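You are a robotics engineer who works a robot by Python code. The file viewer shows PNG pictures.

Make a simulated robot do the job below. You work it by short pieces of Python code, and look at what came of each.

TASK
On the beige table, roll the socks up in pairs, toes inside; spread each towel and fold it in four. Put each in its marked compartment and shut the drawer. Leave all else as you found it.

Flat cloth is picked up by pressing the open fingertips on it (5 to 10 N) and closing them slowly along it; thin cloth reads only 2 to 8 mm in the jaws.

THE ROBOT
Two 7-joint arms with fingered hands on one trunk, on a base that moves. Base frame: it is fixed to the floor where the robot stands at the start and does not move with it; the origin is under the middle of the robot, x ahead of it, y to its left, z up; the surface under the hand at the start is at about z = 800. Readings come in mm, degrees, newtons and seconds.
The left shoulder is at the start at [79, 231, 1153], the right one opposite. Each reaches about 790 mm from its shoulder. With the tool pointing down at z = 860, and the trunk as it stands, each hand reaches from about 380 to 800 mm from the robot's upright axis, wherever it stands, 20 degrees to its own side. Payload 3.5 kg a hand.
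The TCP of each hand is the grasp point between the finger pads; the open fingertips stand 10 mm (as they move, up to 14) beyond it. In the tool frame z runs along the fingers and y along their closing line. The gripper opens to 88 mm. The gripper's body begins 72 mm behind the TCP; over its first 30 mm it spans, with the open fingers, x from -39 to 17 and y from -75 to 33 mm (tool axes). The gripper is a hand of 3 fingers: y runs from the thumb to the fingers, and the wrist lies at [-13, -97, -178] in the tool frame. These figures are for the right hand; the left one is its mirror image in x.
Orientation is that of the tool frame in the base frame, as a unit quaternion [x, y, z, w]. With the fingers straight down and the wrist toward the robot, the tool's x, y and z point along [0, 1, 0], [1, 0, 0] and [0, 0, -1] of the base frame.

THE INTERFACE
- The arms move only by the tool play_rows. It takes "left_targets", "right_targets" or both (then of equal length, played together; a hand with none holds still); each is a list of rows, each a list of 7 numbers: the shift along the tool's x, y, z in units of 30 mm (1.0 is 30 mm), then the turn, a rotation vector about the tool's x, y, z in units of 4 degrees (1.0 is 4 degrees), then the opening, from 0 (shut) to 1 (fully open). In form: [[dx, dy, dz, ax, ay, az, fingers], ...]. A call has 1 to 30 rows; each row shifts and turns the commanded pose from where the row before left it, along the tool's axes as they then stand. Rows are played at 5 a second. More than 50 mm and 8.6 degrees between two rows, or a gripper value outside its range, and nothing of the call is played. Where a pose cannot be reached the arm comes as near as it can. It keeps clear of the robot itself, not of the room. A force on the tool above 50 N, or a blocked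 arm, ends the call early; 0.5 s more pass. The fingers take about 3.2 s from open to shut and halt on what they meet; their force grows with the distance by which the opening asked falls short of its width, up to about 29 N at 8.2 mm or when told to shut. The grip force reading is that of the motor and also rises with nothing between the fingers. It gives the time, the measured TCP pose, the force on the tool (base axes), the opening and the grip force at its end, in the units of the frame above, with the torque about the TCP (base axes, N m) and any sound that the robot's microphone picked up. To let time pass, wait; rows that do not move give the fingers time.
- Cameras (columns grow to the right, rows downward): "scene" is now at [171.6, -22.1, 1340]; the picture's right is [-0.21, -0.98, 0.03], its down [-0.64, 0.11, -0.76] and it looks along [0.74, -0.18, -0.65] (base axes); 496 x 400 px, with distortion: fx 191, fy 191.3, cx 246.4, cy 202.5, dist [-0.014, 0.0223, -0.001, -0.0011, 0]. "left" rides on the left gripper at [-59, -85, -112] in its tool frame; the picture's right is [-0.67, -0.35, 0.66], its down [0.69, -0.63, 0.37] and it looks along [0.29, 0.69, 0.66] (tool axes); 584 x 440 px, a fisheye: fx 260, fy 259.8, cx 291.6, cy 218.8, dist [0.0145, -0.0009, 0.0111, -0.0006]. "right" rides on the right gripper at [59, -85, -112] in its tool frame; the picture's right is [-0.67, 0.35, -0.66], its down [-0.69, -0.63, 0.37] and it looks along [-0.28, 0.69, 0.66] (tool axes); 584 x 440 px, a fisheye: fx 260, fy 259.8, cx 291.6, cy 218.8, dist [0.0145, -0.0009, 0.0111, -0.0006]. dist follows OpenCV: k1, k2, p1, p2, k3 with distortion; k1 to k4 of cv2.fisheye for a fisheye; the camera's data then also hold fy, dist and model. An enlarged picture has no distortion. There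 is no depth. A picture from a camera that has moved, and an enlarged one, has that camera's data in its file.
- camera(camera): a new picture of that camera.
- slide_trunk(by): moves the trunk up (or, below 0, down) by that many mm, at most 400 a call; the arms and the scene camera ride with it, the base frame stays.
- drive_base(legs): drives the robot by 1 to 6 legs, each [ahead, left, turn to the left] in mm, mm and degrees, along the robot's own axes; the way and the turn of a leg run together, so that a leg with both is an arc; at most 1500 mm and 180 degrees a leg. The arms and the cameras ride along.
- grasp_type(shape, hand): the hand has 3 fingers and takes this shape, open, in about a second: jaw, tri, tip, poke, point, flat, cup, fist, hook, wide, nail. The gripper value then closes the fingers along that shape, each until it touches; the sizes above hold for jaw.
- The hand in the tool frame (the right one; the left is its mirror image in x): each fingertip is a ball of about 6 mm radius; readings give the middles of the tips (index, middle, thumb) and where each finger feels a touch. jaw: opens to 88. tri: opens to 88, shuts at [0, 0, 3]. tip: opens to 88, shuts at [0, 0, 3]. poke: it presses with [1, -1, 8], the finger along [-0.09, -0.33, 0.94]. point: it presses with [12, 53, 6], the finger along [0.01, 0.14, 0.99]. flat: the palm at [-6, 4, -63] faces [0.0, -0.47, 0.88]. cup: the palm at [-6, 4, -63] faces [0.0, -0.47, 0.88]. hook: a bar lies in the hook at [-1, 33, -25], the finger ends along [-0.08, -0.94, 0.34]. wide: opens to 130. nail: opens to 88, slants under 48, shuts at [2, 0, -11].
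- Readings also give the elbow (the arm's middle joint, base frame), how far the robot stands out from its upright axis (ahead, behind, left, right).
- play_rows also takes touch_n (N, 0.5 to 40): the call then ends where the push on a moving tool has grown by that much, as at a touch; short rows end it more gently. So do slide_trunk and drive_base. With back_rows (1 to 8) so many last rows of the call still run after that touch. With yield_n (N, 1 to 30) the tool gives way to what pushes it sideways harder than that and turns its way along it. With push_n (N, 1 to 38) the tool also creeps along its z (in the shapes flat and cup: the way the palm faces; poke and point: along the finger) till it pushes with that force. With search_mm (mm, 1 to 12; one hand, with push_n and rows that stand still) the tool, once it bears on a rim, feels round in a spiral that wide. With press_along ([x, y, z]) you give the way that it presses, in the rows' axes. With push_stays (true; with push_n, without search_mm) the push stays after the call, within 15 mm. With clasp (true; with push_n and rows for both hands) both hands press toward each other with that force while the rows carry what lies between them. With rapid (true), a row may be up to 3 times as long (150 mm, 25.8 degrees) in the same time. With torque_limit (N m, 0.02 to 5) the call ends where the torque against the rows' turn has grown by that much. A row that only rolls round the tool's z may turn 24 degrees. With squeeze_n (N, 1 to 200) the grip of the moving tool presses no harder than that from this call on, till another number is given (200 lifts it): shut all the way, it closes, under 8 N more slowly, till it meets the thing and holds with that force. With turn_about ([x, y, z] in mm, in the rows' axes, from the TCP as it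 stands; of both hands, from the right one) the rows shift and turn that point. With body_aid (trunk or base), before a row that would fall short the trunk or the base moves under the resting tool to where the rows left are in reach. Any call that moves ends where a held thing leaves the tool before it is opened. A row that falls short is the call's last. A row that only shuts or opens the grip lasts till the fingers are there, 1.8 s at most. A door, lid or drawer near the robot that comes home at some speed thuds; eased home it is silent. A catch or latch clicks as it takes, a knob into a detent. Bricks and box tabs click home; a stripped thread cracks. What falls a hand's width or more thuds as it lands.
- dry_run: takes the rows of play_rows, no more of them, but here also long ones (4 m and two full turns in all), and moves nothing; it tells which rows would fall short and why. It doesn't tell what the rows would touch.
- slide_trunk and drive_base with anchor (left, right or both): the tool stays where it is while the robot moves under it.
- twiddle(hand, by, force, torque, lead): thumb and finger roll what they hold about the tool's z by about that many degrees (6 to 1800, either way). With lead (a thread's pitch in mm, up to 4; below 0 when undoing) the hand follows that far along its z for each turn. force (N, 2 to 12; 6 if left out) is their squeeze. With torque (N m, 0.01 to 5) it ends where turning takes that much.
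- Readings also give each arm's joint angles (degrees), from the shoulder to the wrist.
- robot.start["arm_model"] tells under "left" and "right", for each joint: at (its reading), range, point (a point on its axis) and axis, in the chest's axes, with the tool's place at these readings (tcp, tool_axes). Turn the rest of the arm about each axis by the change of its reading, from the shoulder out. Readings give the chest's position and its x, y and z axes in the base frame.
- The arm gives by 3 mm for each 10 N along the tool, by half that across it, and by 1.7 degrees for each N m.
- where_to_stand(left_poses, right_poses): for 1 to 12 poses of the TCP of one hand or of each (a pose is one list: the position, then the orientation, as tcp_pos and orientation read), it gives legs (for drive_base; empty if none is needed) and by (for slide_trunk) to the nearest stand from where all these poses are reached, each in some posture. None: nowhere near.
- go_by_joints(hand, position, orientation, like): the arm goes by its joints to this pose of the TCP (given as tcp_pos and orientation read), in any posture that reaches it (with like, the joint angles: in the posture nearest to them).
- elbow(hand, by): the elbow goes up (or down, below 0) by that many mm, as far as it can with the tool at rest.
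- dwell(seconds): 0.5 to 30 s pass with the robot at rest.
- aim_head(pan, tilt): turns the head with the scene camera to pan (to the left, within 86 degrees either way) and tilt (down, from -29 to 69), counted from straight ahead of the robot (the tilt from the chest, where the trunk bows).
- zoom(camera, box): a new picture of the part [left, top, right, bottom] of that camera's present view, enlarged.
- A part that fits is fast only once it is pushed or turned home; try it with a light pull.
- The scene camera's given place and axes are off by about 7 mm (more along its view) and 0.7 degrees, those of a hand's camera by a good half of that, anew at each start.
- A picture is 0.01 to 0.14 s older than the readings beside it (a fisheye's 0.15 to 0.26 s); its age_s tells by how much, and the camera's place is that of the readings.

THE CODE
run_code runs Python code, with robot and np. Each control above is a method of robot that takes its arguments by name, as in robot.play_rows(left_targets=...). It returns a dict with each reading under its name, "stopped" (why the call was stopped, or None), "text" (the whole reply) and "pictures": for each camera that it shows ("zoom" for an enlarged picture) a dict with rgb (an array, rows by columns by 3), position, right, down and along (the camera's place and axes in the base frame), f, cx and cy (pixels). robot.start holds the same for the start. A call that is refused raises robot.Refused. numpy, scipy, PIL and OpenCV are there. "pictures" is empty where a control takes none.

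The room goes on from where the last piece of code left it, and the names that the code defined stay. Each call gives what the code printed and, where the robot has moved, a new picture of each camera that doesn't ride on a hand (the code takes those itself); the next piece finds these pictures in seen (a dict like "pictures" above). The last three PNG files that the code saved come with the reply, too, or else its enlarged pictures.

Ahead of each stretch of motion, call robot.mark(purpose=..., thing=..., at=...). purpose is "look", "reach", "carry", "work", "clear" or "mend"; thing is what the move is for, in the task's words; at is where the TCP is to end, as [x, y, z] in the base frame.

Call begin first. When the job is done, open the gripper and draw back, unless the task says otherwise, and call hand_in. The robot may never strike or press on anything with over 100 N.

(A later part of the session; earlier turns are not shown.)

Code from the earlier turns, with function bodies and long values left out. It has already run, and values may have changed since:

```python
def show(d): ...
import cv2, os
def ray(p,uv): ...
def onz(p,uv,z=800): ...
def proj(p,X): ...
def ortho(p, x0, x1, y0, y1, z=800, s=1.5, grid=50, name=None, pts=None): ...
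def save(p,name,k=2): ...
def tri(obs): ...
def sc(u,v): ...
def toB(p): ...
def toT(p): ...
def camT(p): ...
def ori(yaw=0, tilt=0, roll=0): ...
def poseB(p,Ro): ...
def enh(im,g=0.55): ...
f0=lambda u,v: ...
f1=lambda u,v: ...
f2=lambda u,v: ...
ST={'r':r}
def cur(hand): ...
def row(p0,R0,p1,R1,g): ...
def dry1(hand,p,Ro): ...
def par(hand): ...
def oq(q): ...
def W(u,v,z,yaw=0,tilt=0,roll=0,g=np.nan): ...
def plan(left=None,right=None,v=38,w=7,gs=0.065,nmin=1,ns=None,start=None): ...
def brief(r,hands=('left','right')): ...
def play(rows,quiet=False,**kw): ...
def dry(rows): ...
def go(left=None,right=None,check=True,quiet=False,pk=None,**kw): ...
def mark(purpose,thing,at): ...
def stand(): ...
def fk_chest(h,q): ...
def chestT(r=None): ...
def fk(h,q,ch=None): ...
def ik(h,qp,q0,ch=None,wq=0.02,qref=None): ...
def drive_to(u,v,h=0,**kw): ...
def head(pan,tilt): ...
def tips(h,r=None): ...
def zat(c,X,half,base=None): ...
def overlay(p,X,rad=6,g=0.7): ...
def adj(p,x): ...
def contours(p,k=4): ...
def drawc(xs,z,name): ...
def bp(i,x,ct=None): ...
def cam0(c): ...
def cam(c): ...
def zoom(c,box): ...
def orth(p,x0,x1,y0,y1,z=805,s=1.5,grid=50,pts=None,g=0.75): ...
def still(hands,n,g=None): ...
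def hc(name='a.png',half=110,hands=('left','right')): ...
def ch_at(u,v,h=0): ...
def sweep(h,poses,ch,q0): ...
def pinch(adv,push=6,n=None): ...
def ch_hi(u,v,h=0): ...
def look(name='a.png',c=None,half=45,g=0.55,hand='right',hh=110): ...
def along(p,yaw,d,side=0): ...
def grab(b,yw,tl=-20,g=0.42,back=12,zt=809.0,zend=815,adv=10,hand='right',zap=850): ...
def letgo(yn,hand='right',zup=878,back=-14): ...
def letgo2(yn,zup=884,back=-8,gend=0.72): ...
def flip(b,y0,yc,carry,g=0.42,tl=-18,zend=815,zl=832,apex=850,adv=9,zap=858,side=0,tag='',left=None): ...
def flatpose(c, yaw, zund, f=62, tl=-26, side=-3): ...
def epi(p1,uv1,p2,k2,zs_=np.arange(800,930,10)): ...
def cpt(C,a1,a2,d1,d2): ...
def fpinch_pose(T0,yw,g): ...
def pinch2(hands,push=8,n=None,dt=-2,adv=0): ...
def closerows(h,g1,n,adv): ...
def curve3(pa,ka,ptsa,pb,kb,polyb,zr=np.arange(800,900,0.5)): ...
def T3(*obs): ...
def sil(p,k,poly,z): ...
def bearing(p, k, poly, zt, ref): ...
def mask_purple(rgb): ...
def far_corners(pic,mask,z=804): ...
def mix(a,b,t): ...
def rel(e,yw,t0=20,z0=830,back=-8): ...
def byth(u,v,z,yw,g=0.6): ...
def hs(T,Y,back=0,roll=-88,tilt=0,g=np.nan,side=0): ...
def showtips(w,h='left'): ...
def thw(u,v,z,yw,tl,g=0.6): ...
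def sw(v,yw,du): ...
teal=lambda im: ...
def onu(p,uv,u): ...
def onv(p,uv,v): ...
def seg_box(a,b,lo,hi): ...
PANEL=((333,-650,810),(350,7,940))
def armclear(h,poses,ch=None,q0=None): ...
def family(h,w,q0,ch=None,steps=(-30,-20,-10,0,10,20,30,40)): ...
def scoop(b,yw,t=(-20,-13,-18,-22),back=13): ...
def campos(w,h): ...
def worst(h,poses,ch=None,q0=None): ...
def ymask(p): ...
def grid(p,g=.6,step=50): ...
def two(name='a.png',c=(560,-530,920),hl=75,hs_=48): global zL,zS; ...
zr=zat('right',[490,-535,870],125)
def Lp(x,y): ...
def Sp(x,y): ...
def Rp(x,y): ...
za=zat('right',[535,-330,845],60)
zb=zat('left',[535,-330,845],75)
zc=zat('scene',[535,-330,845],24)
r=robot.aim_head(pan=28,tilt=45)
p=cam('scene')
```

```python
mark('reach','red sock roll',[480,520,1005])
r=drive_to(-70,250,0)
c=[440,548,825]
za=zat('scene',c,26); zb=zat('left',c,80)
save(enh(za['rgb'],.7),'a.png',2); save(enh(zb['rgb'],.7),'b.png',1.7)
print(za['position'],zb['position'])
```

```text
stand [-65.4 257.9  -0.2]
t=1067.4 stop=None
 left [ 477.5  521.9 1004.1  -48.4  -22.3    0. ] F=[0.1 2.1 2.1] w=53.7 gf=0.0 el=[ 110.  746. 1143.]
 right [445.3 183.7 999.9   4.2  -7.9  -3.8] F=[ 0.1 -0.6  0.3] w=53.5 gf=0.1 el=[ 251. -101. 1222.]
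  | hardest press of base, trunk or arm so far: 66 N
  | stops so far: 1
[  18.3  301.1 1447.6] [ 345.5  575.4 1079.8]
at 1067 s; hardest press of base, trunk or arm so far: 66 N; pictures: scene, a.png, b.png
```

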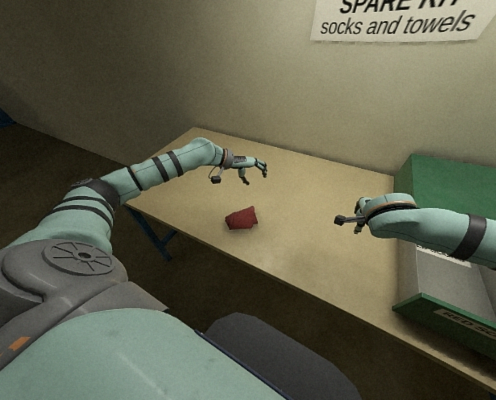

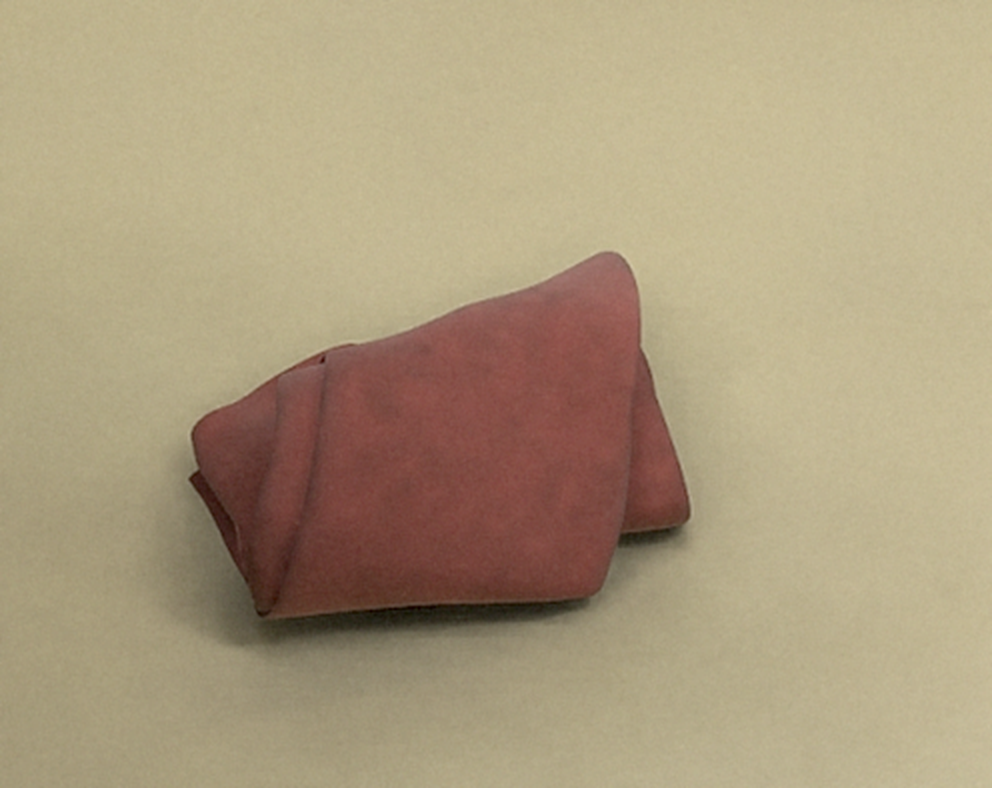

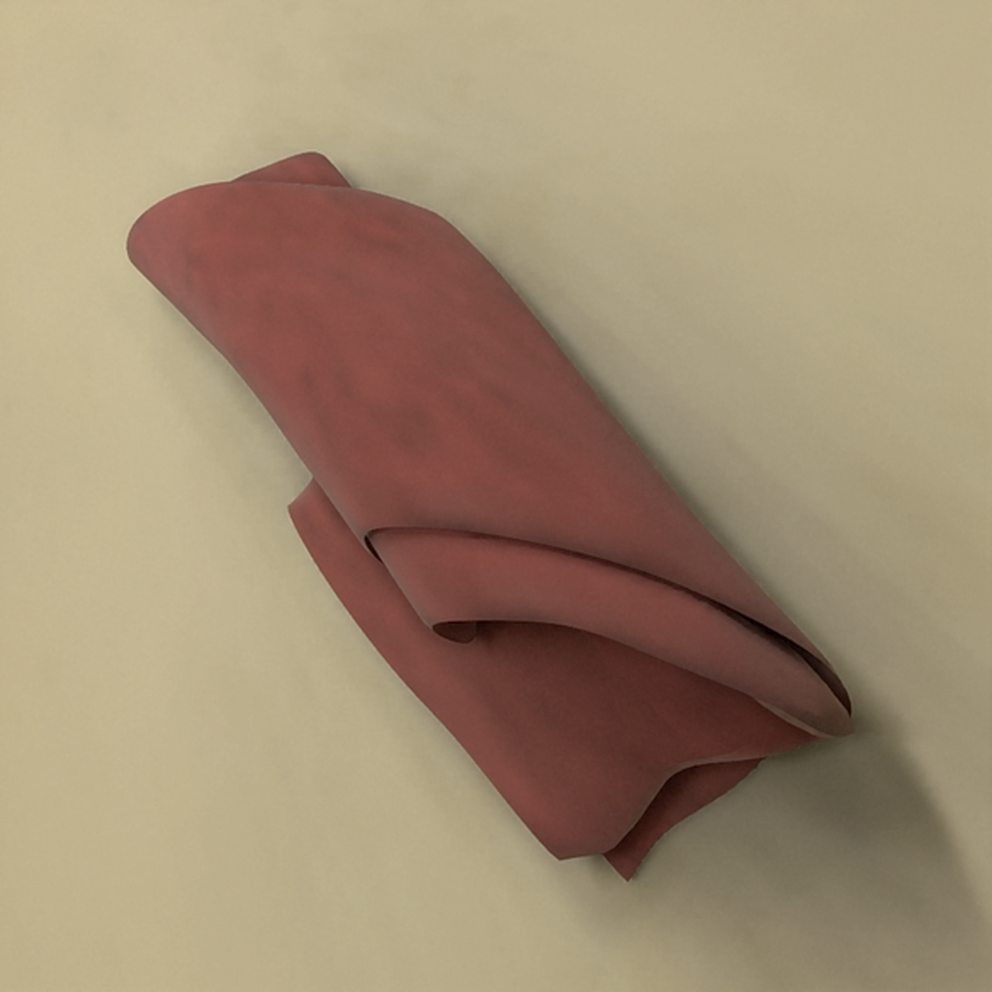

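```python
def A(x,y): return (za,np.array([[x,y]])/2)
def B(x,y): return (zb,np.array([[x,y]])/1.7)
for nm,o in [('near right corner',[A(262,612),B(852,725)]),('far inner tip',[A(688,518),B(315,153)]),('far top',[A(612,253),B(130,240)]),('far right outer',[A(595,595),B(440,215)]),('near top outer',[A(325,360),B(368,535)]),('near top 2',[A(282,375),B(433,625)]),('cuff near',[A(190,478),B(628,880)])]:
    X,e=tri(o); print(nm,X.round(0),np.round(e,1))
for nm,v,zz in [('cuff far',(289,510),806),('cuff near',(560,860),810),('right mid',(640,450),815),('left mid',(290,450),835)]:
    print(nm,onz(zb,np.array([v])/1.7,zz)[0].round(0))
print(onz(za,np.array([[430,606]])/2,806).round(0))
zc=zat('right',c,40); save(enh(zc['rgb'],.7),'a.png',1.6); print(zc['position'])
```

```text
near right corner [359. 581. 812.] [2.2 2.2]
far inner tip [441. 493. 807.] [0.1 0.1]
far top [502. 548. 824.] [1.5 1.5]
far right outer [408. 505. 805.] [0.7 0.7]
near top outer [420. 594. 842.] [1.6 1.6]
near top 2 [409. 602. 843.] [2.3 2.3]
cuff near [392. 625. 804.] [2. 2.]
cuff far [449. 603. 806.]
cuff near [399. 630. 810.]
right mid [375. 552. 815.]
left mid [438. 587. 835.]
[[385. 542. 806.]]
[ 343.4  242.9 1095.2]
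at 1067 s; hardest press of base, trunk or arm so far: 66 N; pictures: a.png
```

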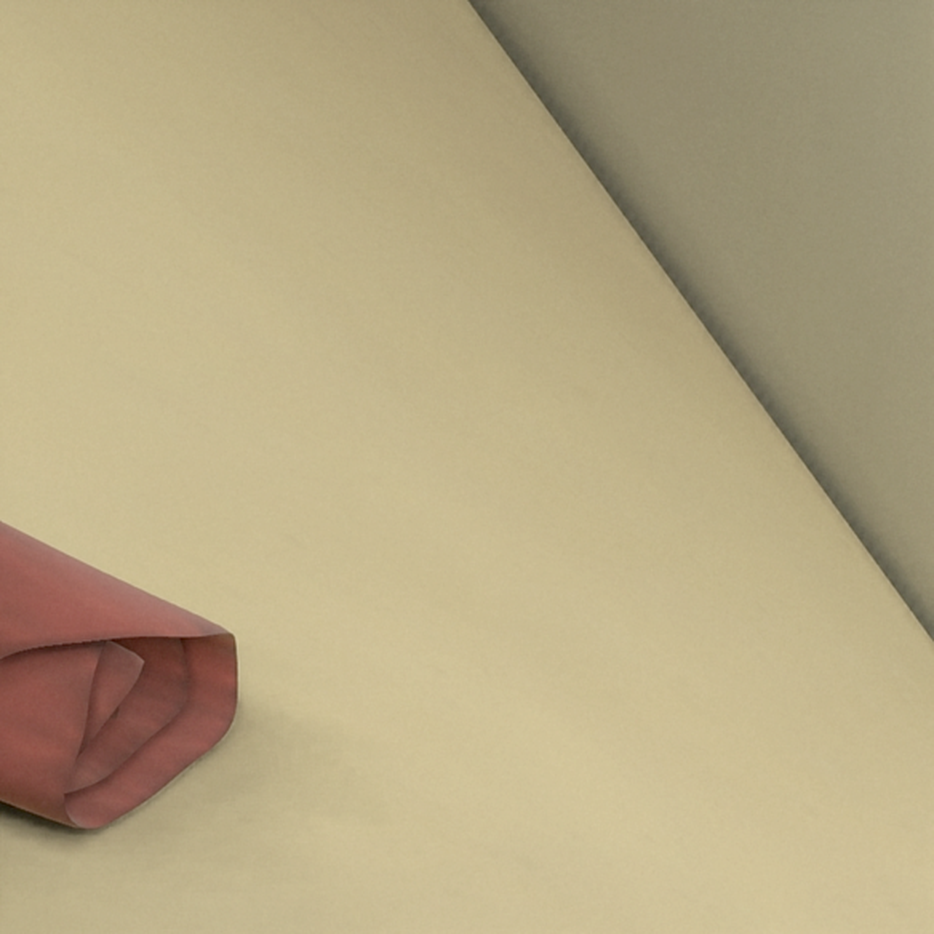

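```python
def sa(s,a,z): return np.array([s*0.682+a*0.731, s*0.731-a*0.682, z])
C=sa(693,-70,812); print(C)
wg=W(*C,47,-4,0,1.0)
L=[W(C[0]+10,C[1]-5,935,18,-12,0,0.9),W(C[0],C[1],872,47,-6,0,1.0)]
print(dry(plan(left=L+[wg]))); print(showtips(wg))
armclear('left',L+[wg])
im=enh(zb['rgb'],.7).copy()
for t in showtips(wg):
    cv2.circle(im,tuple(proj(zb,t)[0].astype(int)),10,(0,255,0),1)
im2=enh(za['rgb'],.7).copy()
for t in showtips(wg):
    cv2.circle(im2,tuple(proj(za,t)[0].astype(int)),10,(0,255,0),1)
save(np.hstack([im,cv2.resize(im2,(735,584))]),'a.png',1)
zc=zat('right',[450,510,820],70); save(enh(zc['rgb'],.7),'b.png',1.6)
```

```text
[421.5 554.3 812. ]
(True, 'every row is in reach')
[[459.2 587.5 813. ]
 [449.  597.1 812.5]
 [387.5 517.9 806.5]]
[431. 549. 935.  18. -12.   0.] err 0.1 el [ 54. 608. 973.] wr [ 302.  521. 1089.] [ 342.  534. 1053.] clear 536 520 [ 15.  23.  -8. 113.  26. -95.  64.]
[421. 554. 872.  47.  -6.   0.] err 0.0 el [ 64. 535. 958.] wr [ 334.  479. 1039.] [359. 506. 998.] clear 482 503 [  17.    8.   -6.  100.    8. -106.   87.]
[421. 554. 812.  47.  -4.   0.] err 0.0 el [ 58. 545. 958.] wr [338. 483. 983.] [362. 510. 941.] clear 478 503 [ 16.  10.  -9.  90.   6. -96.  89.]
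at 1067 s; hardest press of base, trunk or arm so far: 66 N; pictures: scene, a.png, b.png
```

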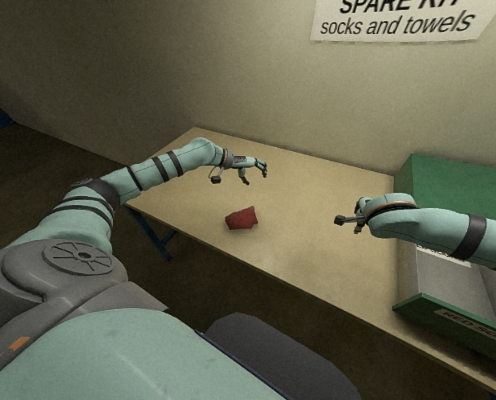

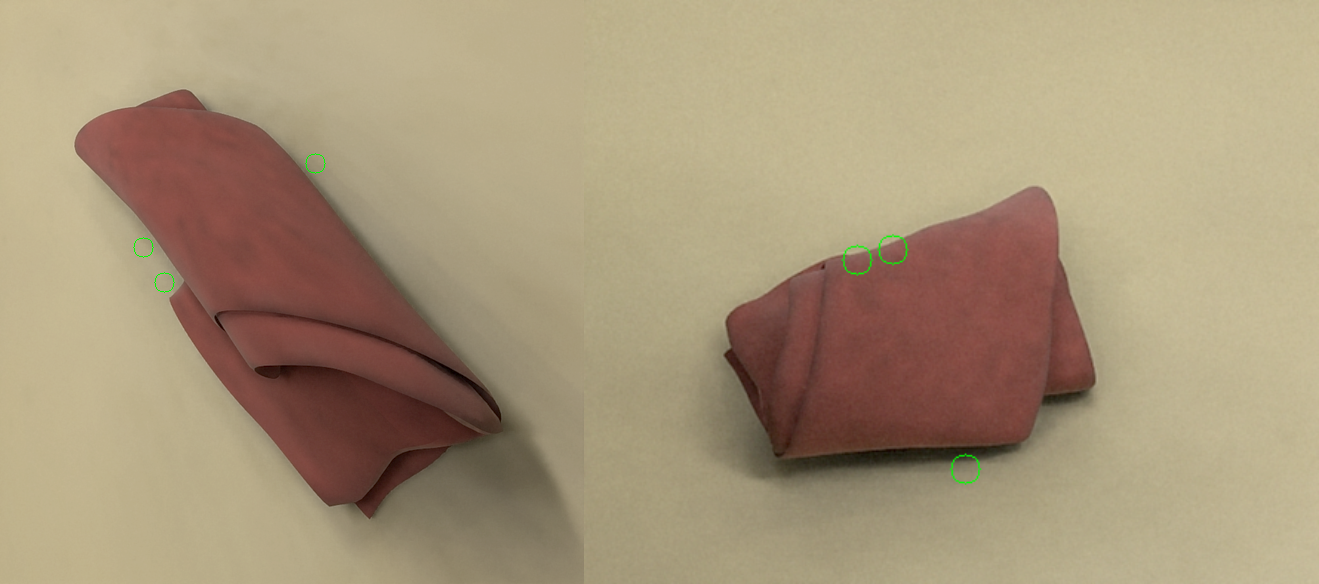

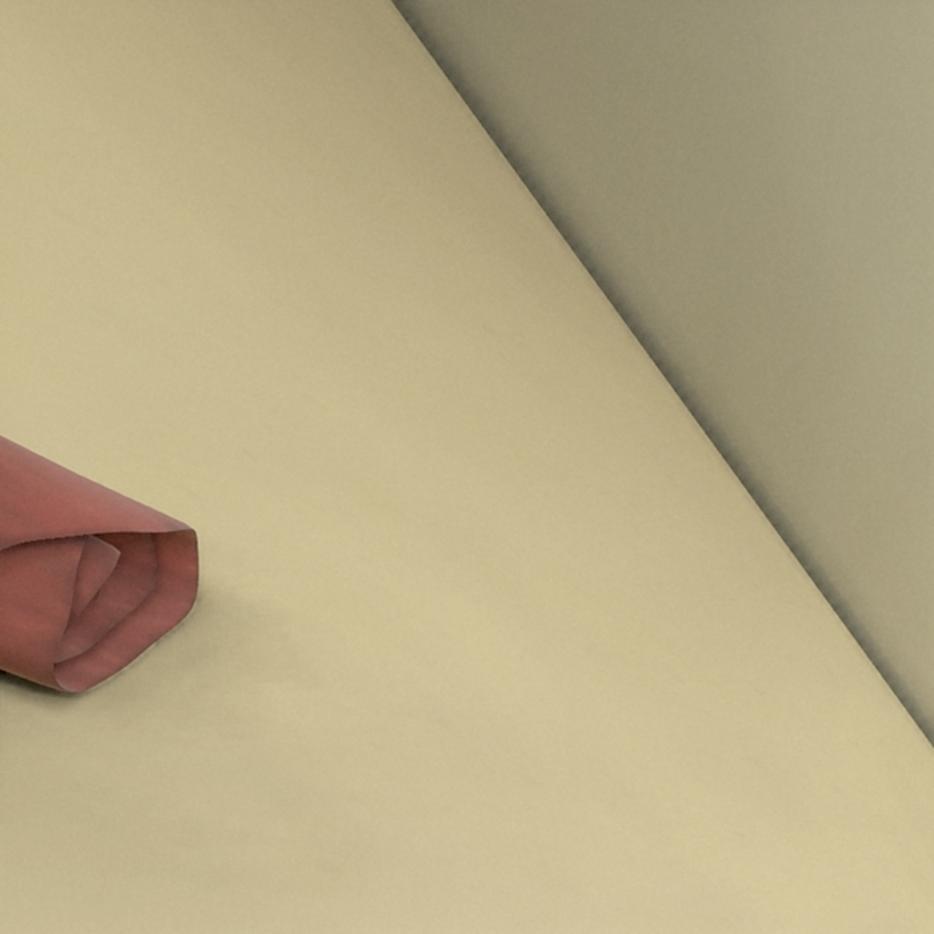

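```python
C=sa(692.5,-71,812)
wg=W(*C,44,-4,0,1.0)
mark('reach','red sock roll',wg)
go(left=[W(C[0]+12,C[1]-6,935,14,-12,0,0.9),W(C[0],C[1],868,44,-6,0,1.0)],v=25)
zb=zat('left',[421,554,820],130); za=zat('scene',[421,554,830],30)
im=enh(zb['rgb'],.7).copy()
for t in showtips(wg): cv2.circle(im,tuple(proj(zb,t)[0].astype(int)),12,(0,255,0),1)
save(np.hstack([im,cv2.resize(enh(za['rgb'],.7),(735,584))]),'a.png',1.2)
```

```text
t=1071.2 stop=None
 left [421.1 554.5 868.1  44.2  -5.8   0.1] F=[-0.4  0.4  2.4] w=82.5 gf=0.0 el=[ 85. 633. 999.]
  | left joints allow a turn about the tool's z of: [320.0, -90.0]
  | hardest press of base, trunk or arm so far: 66 N
  | stops so far: 1
at 1071 s; hardest press of base, trunk or arm so far: 66 N; pictures: scene, a.png
```

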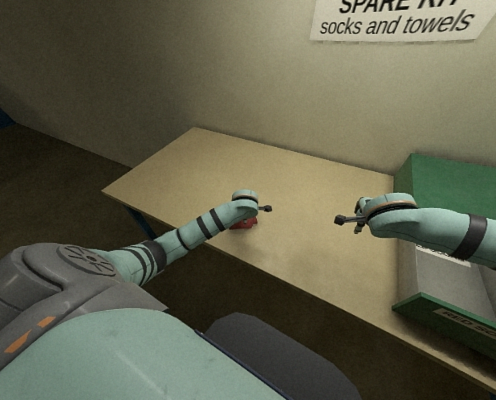

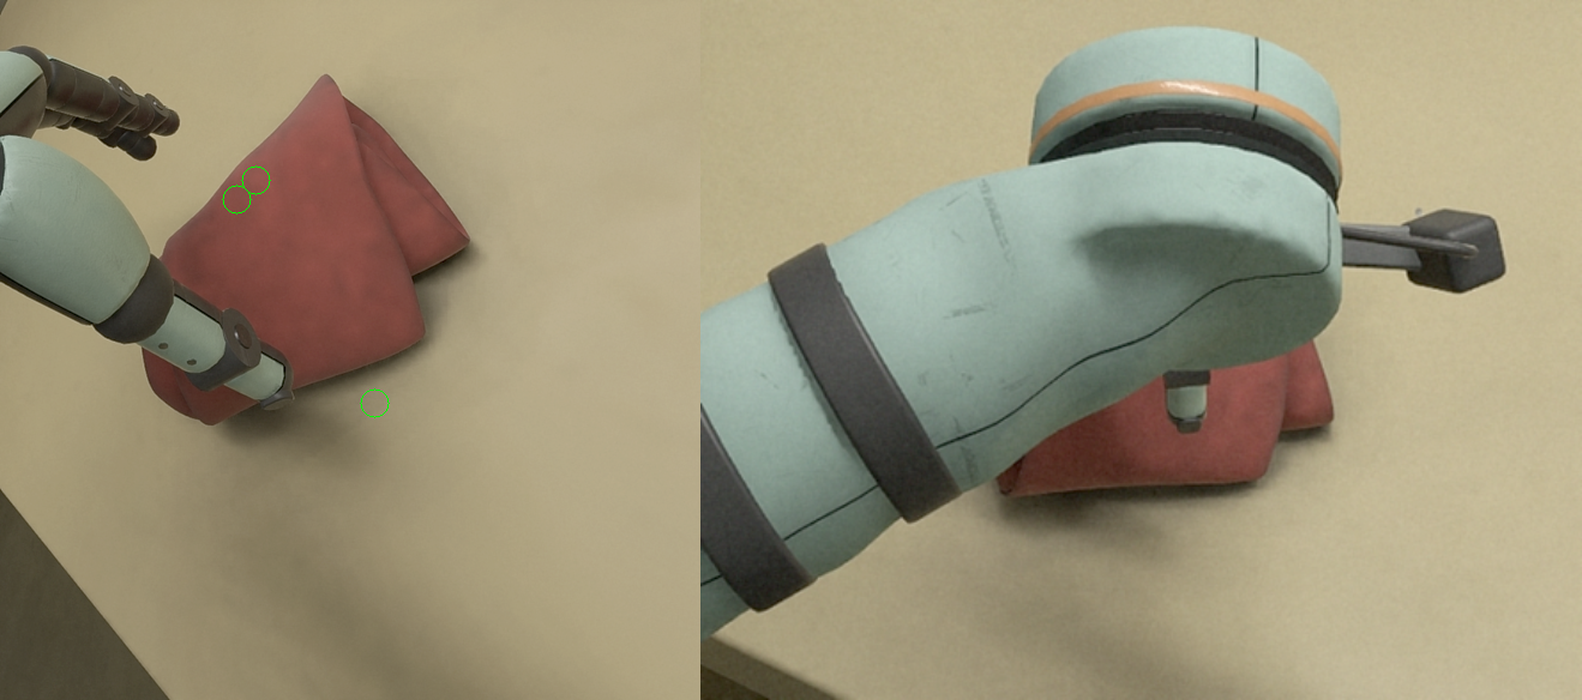

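```python
C=sa(696,-71,812)
wg=W(*C,44,-4,0,1.0)
mark('reach','red sock roll',wg)
go(left=[W(C[0],C[1],835,44,-5,0,1.0),wg],v=[16,8],quiet=True)
go(left=[wg+[0,0,3,0,0,0,-0.35],wg+[-1,-1,3,0,0,0,-0.68]],gs=0.055)
zb=zat('left',[421,554,825],130); za=zat('scene',[421,554,830],30); zc=zat('right',[450,510,820],70)
save(np.hstack([enh(zb['rgb'],.7),cv2.resize(enh(za['rgb'],.7),(735,584))]),'a.png',1.2); save(enh(zc['rgb'],.7)[200:,:300],'b.png',2)
```

```text
t=1076.3 stop=None
 left [422.2 556.9 815.   44.   -3.9  -0.3] F=[-0.5  0.9  1.1] w=26.8 gf=0.1 el=[  84.  635. 1001.]
  | left joints allow a turn about the tool's z of: [80.0, -90.0]
  | hardest press of base, trunk or arm so far: 66 N
  | stops so far: 1
at 1076 s; hardest press of base, trunk or arm so far: 66 N; pictures: scene, a.png, b.png
```

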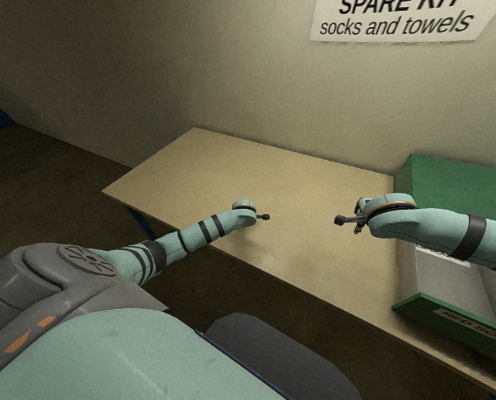

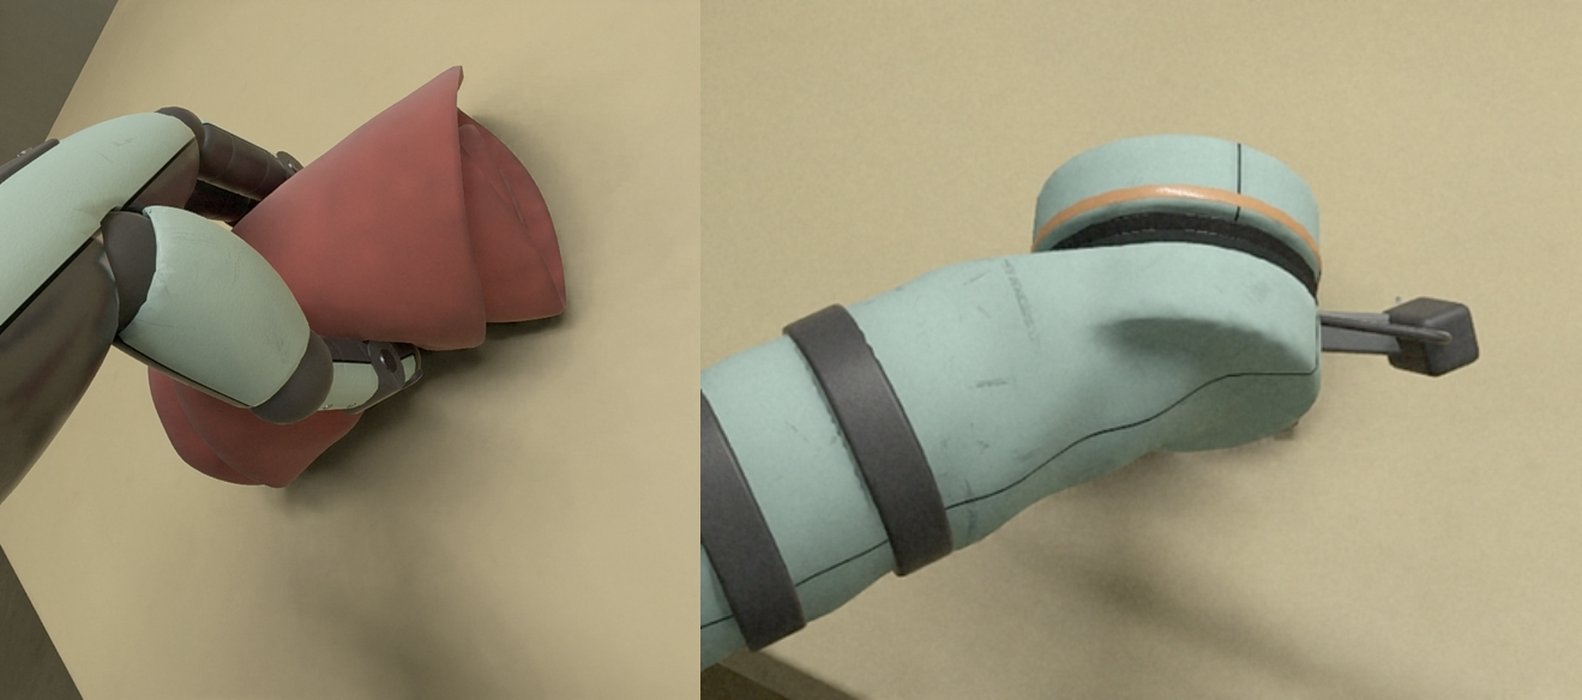

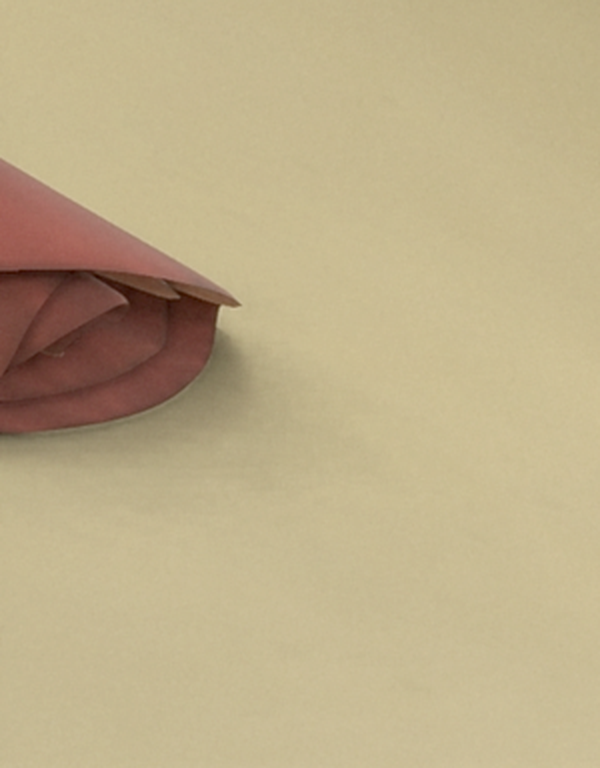

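```python
w=par('left')
mark('carry','red sock roll',[440,540,900])
go(left=[W(w[0],w[1],815,44,-4,0,0.13),W(w[0]+2,w[1],835,44,-4,0,0.12),W(436,545,905,30,-6,0,0.12)],v=[10,8,16],gs=0.05)
zb=zat('left',[436,545,905],140); za=zat('scene',[436,545,900],32); zc=zat('right',[436,545,890],70)
save(np.hstack([enh(zb['rgb'],.7),cv2.resize(enh(za['rgb'],.7),(735,584))]),'a.png',1.2); save(enh(zc['rgb'],.7),'b.png',1.5)
```

```text
t=1079.1 stop=None
 left [435.7 544.4 905.3  30.2  -6.3   0.2] F=[-0.2  1.3 -0.6] w=11.0 gf=2.2 el=[  96.  659. 1022.]
  | left joints allow a turn about the tool's z of: [300.0, -110.0]
  | hardest press of base, trunk or arm so far: 66 N
  | stops so far: 1
at 1079 s; hardest press of base, trunk or arm so far: 66 N; pictures: scene, a.png, b.png
```

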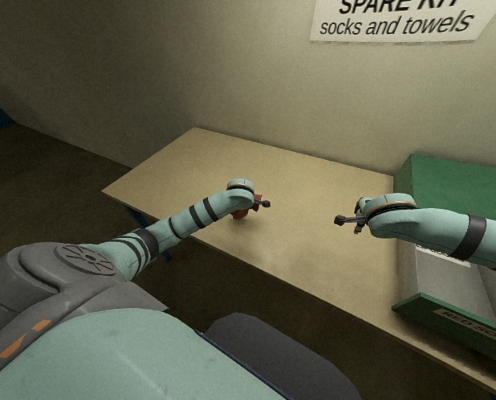

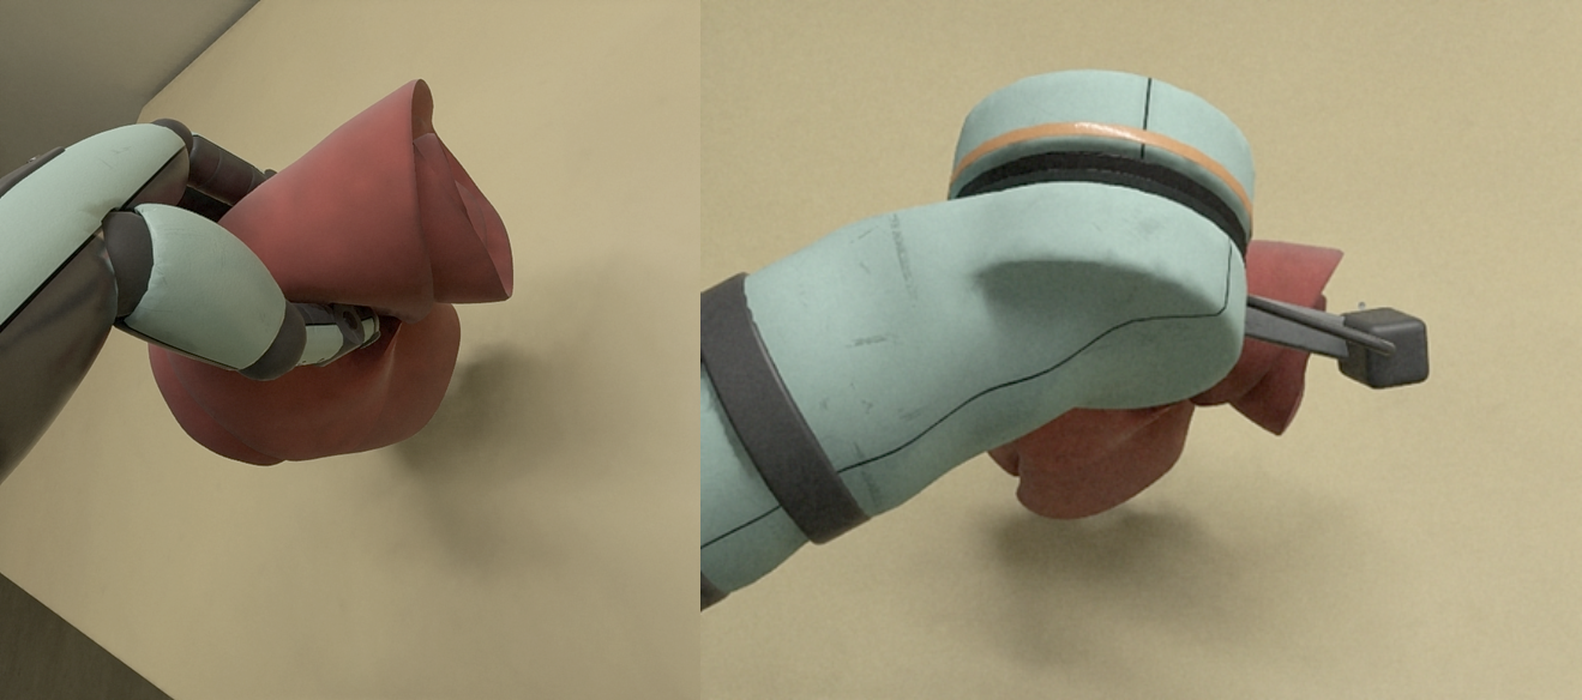

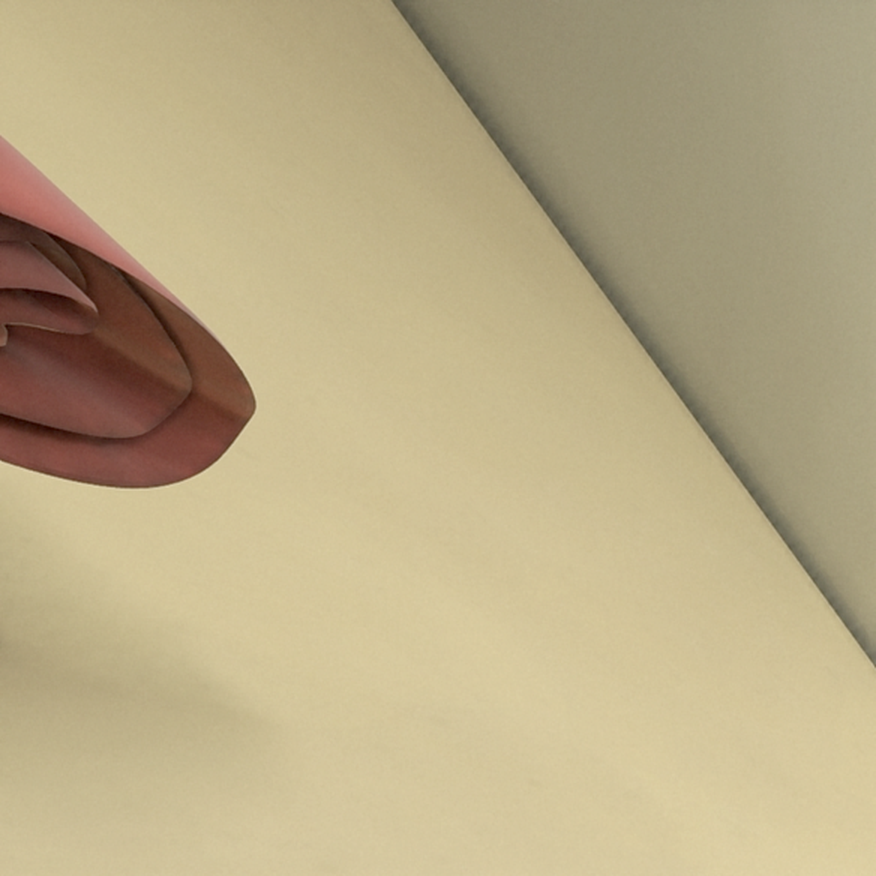

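```python
mark('carry','red sock roll',[570,-115,1030])
go(left=[W(490,480,985,12,-10,0,0.12),W(568,403,1030,2,-14,0,0.12)],right=[W(445,165,1005,22,-14,0,0.6),W(445,150,1010,42,-22,0,0.6)],v=26,quiet=True)
r=drive_to(-70,-260,0)
r=robot.aim_head(pan=4,tilt=48); ST['r']=r
w=par('left')
zb=zat('left',w[:3],140); za=zat('scene',w[:3]-[0,0,40],45); zc=zat('right',w[:3]-[0,0,30],75)
save(np.hstack([enh(zc['rgb'],.7),cv2.resize(enh(za['rgb'],.7),(735,584))]),'a.png',1.2); save(enh(zb['rgb'],.7),'b.png',1.5)
```

```text
stand [ -71.  -249.3    0.7]
t=1086.0 stop=None
 left [ 562.6 -100.5 1029.4    2.7  -13.8   -0.1] F=[1.7 0.9 1.6] w=10.3 gf=0.3 el=[ 211.   83. 1097.]
 right [ 443.8 -354.8 1009.7   42.8  -22.1    0.2] F=[ 1.7 -0.7 -0.1] w=53.5 gf=0.1 el=[ 190. -701. 1231.]
  | hardest press of base, trunk or arm so far: 66 N
  | stops so far: 1
at 1087 s; hardest press of base, trunk or arm so far: 66 N; pictures: scene, a.png, b.png
```

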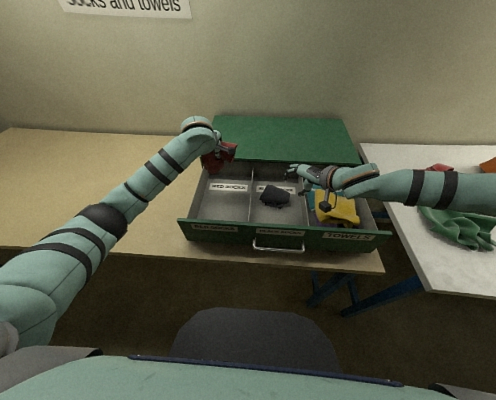

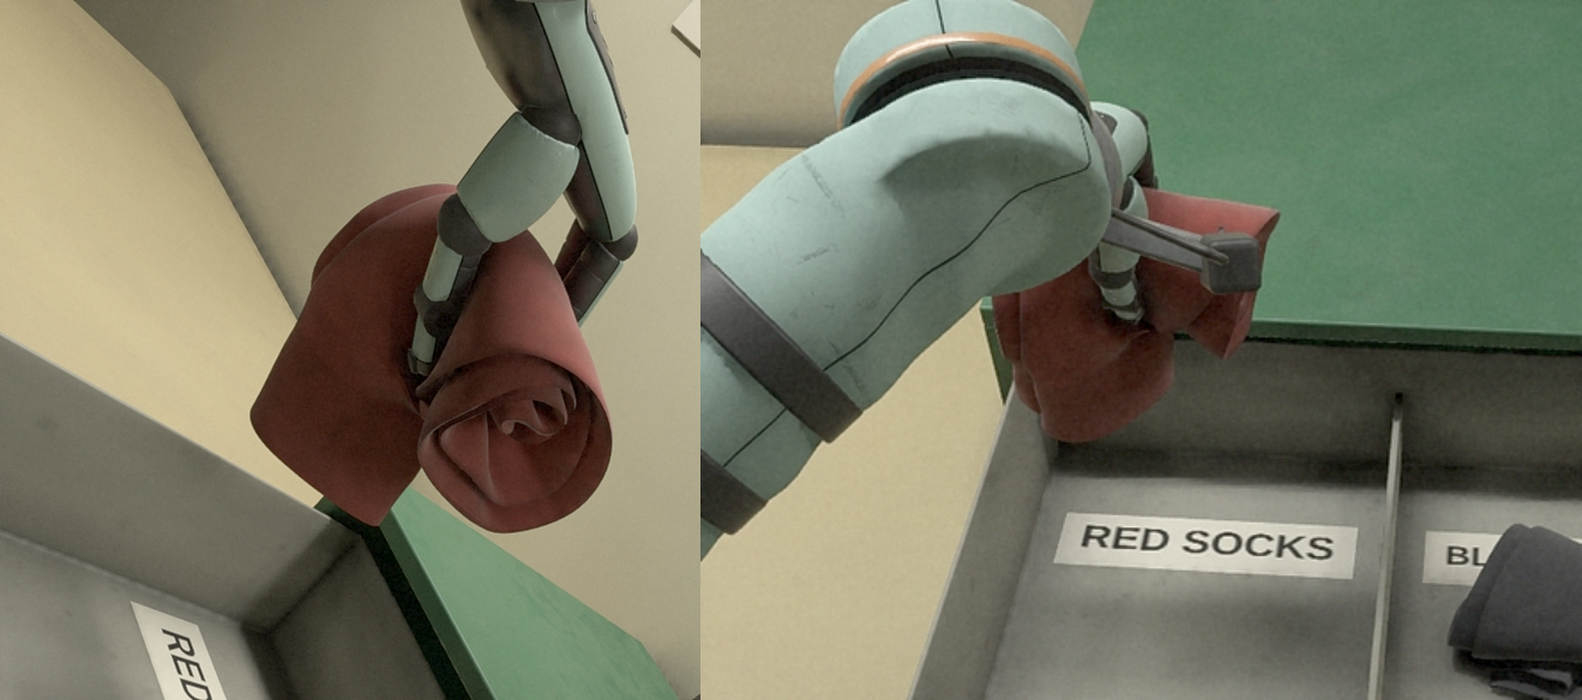

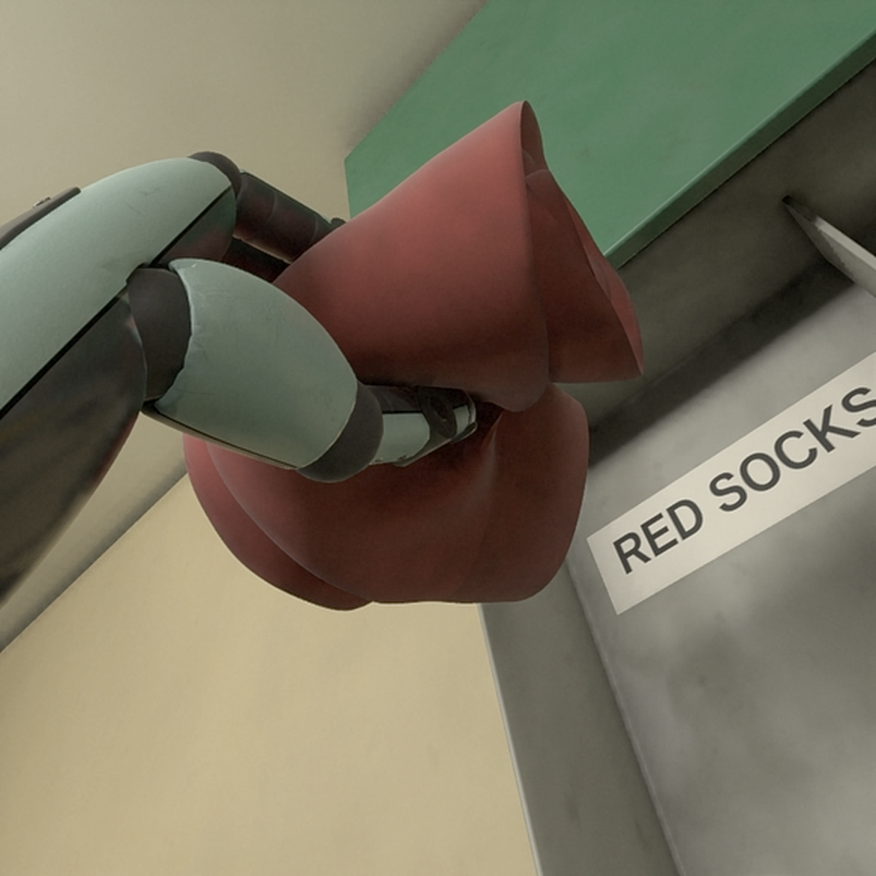

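```python
def Cp(x,y): return (zc,np.array([[x,y]])/1.2)
def Ap(x,y): return (za,np.array([[(x/1.2-584)*496/735,y/1.2*394/584]]))
def Bp(x,y): return (zb,np.array([[x,y]])/1.5)
T0=par('left')[:3]
for nm,o in [('cuff1',[Cp(252,415),Ap(1065,442),Bp(530,600)]),('cuff2',[Cp(375,525),Ap(1172,375),Bp(585,410)]),('end low',[Cp(430,480),Ap(1228,357),Bp(641,375)]),('end top',[Cp(605,395),Ap(1278,212),Bp(525,102)])]:
    X,e=tri(o); print(nm,(X-T0).round(0),np.round(e,1))
print('div top back',tri([Ap(1398,395),Bp(787,198)]))
print('label TL',tri([Ap(1068,513),Bp(587,537),Cp(200,624)]))
print('floor back-left',tri([Ap(1055,470),Cp(270,632)]))
p=cam('scene'); zz=zat('scene',[450,-300,880],120); save(enh(zz['rgb'],.7),'a.png',2.6)
for ps in ([W(575,-118,905,2,-8,0),W(540,-118,860,2,-4,0),W(510,-118,841,2,-2,0),W(490,-118,841,2,-2,0)],):
    worst('left',ps); print([campos(x,'left').round(0) for x in ps])
```

```text
cuff1 [-24.  37. -74.] [1.9 1.2 0.7]
cuff2 [ 18.  -9. -68.] [2.4 1.2 2.7]
end low [-12. -43. -29.] [4.7 0.2 4.7]
end top [  1. -66.  39.] [0.4 1.8 1.8]
div top back (array([ 669.3, -215. ,  878.6]), [0.0858409094797291, 0.08584090947967322])
label TL (array([618.3, -27.2, 823.6]), [1.0554570051656218, 0.8829137137889208, 1.9152179569488872])
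floor back-left (array([666.8, -11.1, 820.5]), [8.728333099233796, 8.728333099233739])
[ 575. -118.  905.    2.   -8.    0.] err 0.0 d 527 el [ 211.   44. 1077.] wr [ 454. -110. 1068.] clear 132 worst 111 hand 168
[ 540. -118.  860.    2.   -4.    0.] err 0.0 d 520 el [ 193.   50. 1055.] wr [ 431. -109. 1031.] clear 99 worst 83 hand 126
[ 510. -118.  841.    2.   -2.    0.] err 0.0 d 506 el [ 175.   60. 1040.] wr [ 407. -109. 1015.] clear 81 worst 69 hand 97
[ 490. -118.  841.    2.   -2.    0.] err 0.0 d 490 el [ 162.   70. 1031.] wr [ 387. -109. 1015.] clear 78 worst 68 hand 78
[array([ 477., -180., 1004.]), array([ 450., -180.,  966.]), array([ 423., -180.,  950.]), array([ 403., -180.,  950.])]
at 1087 s; hardest press of base, trunk or arm so far: 66 N; pictures: a.png
```

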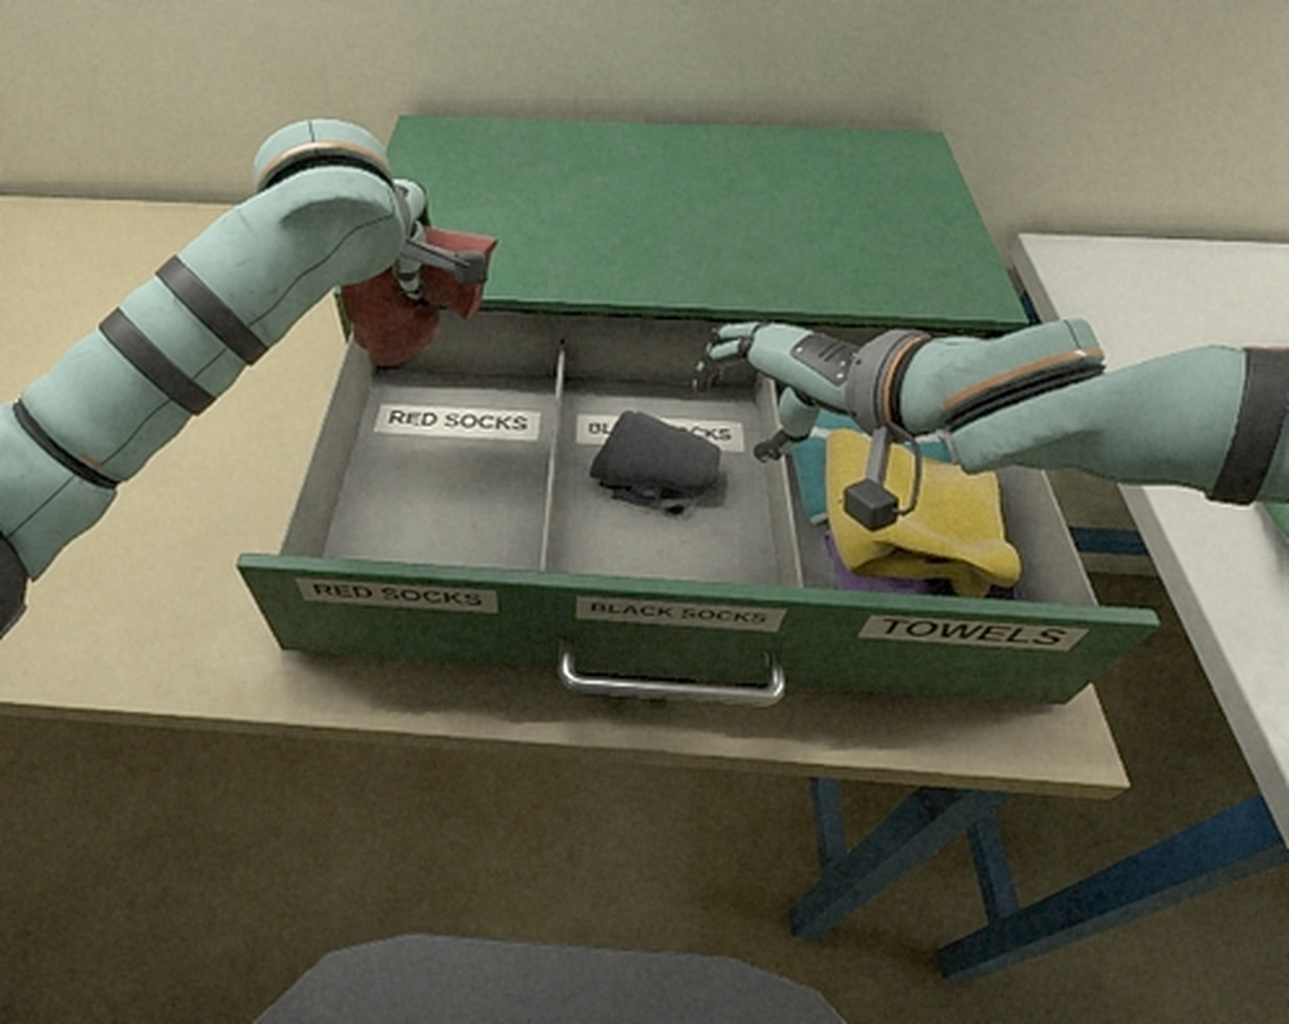

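```python
def realclear(h):
    q=np.array(ST['r'][h+'_joint angles'],float); p,Ro,pts,ax=fk(h,q,chestT())
    return round(seg_box(pts[3],pts[5],*PANEL))
ps=[W(578,-130,930,2,-8,0,0.12),W(577,-131,899,2,-4,0,0.12),W(552,-122,872,2,1,0,0.12)]
worst('left',ps+[W(520,-108,843,2,5,0,0.12)])
mark('carry','red sock roll',[520,-108,843])
go(left=ps,v=[22,12,10])
print('clear',realclear('left'))
def redlook():
    global zb,za,zc
    w=par('left')
    zb=zat('left',w[:3],140); za=zat('scene',w[:3],40); zc=zat('right',w[:3],60)
    save(np.hstack([enh(zc['rgb'],.65),enh(zb['rgb'],.65)]),'a.png',1.3)
redlook()
```

```text
[ 578. -130.  930.    2.   -8.    0.] err 0.0 d 524 el [ 218.   38. 1085.] wr [ 457. -122. 1093.] clear 149 worst 126 hand 185
[ 577. -131.  899.    2.   -4.    0.] err 0.0 d 541 el [ 221.   25. 1086.] wr [ 468. -122. 1070.] clear 137 worst 118 hand 177
[ 552. -122.  872.    2.    1.    0.] err 0.0 d 537 el [ 211.   33. 1074.] wr [ 458. -113. 1051.] clear 121 worst 103 hand 155
[ 520. -108.  843.    2.    5.    0.] err 0.0 d 526 el [ 194.   50. 1056.] wr [ 439.  -98. 1029.] clear 98 worst 83 hand 125
t=1090.2 stop=None
 left [ 551.3 -121.5  872.1    2.1    1.2    0. ] F=[ 1.2  0.7 -0.1] w=10.3 gf=0.2 el=[ 209.   37. 1073.]
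  | left joints allow a turn about the tool's z of: [60.0, -50.0]
  | hardest press of base, trunk or arm so far: 66 N
  | stops so far: 1
clear 122
at 1090 s; hardest press of base, trunk or arm so far: 66 N; pictures: scene, a.png
```

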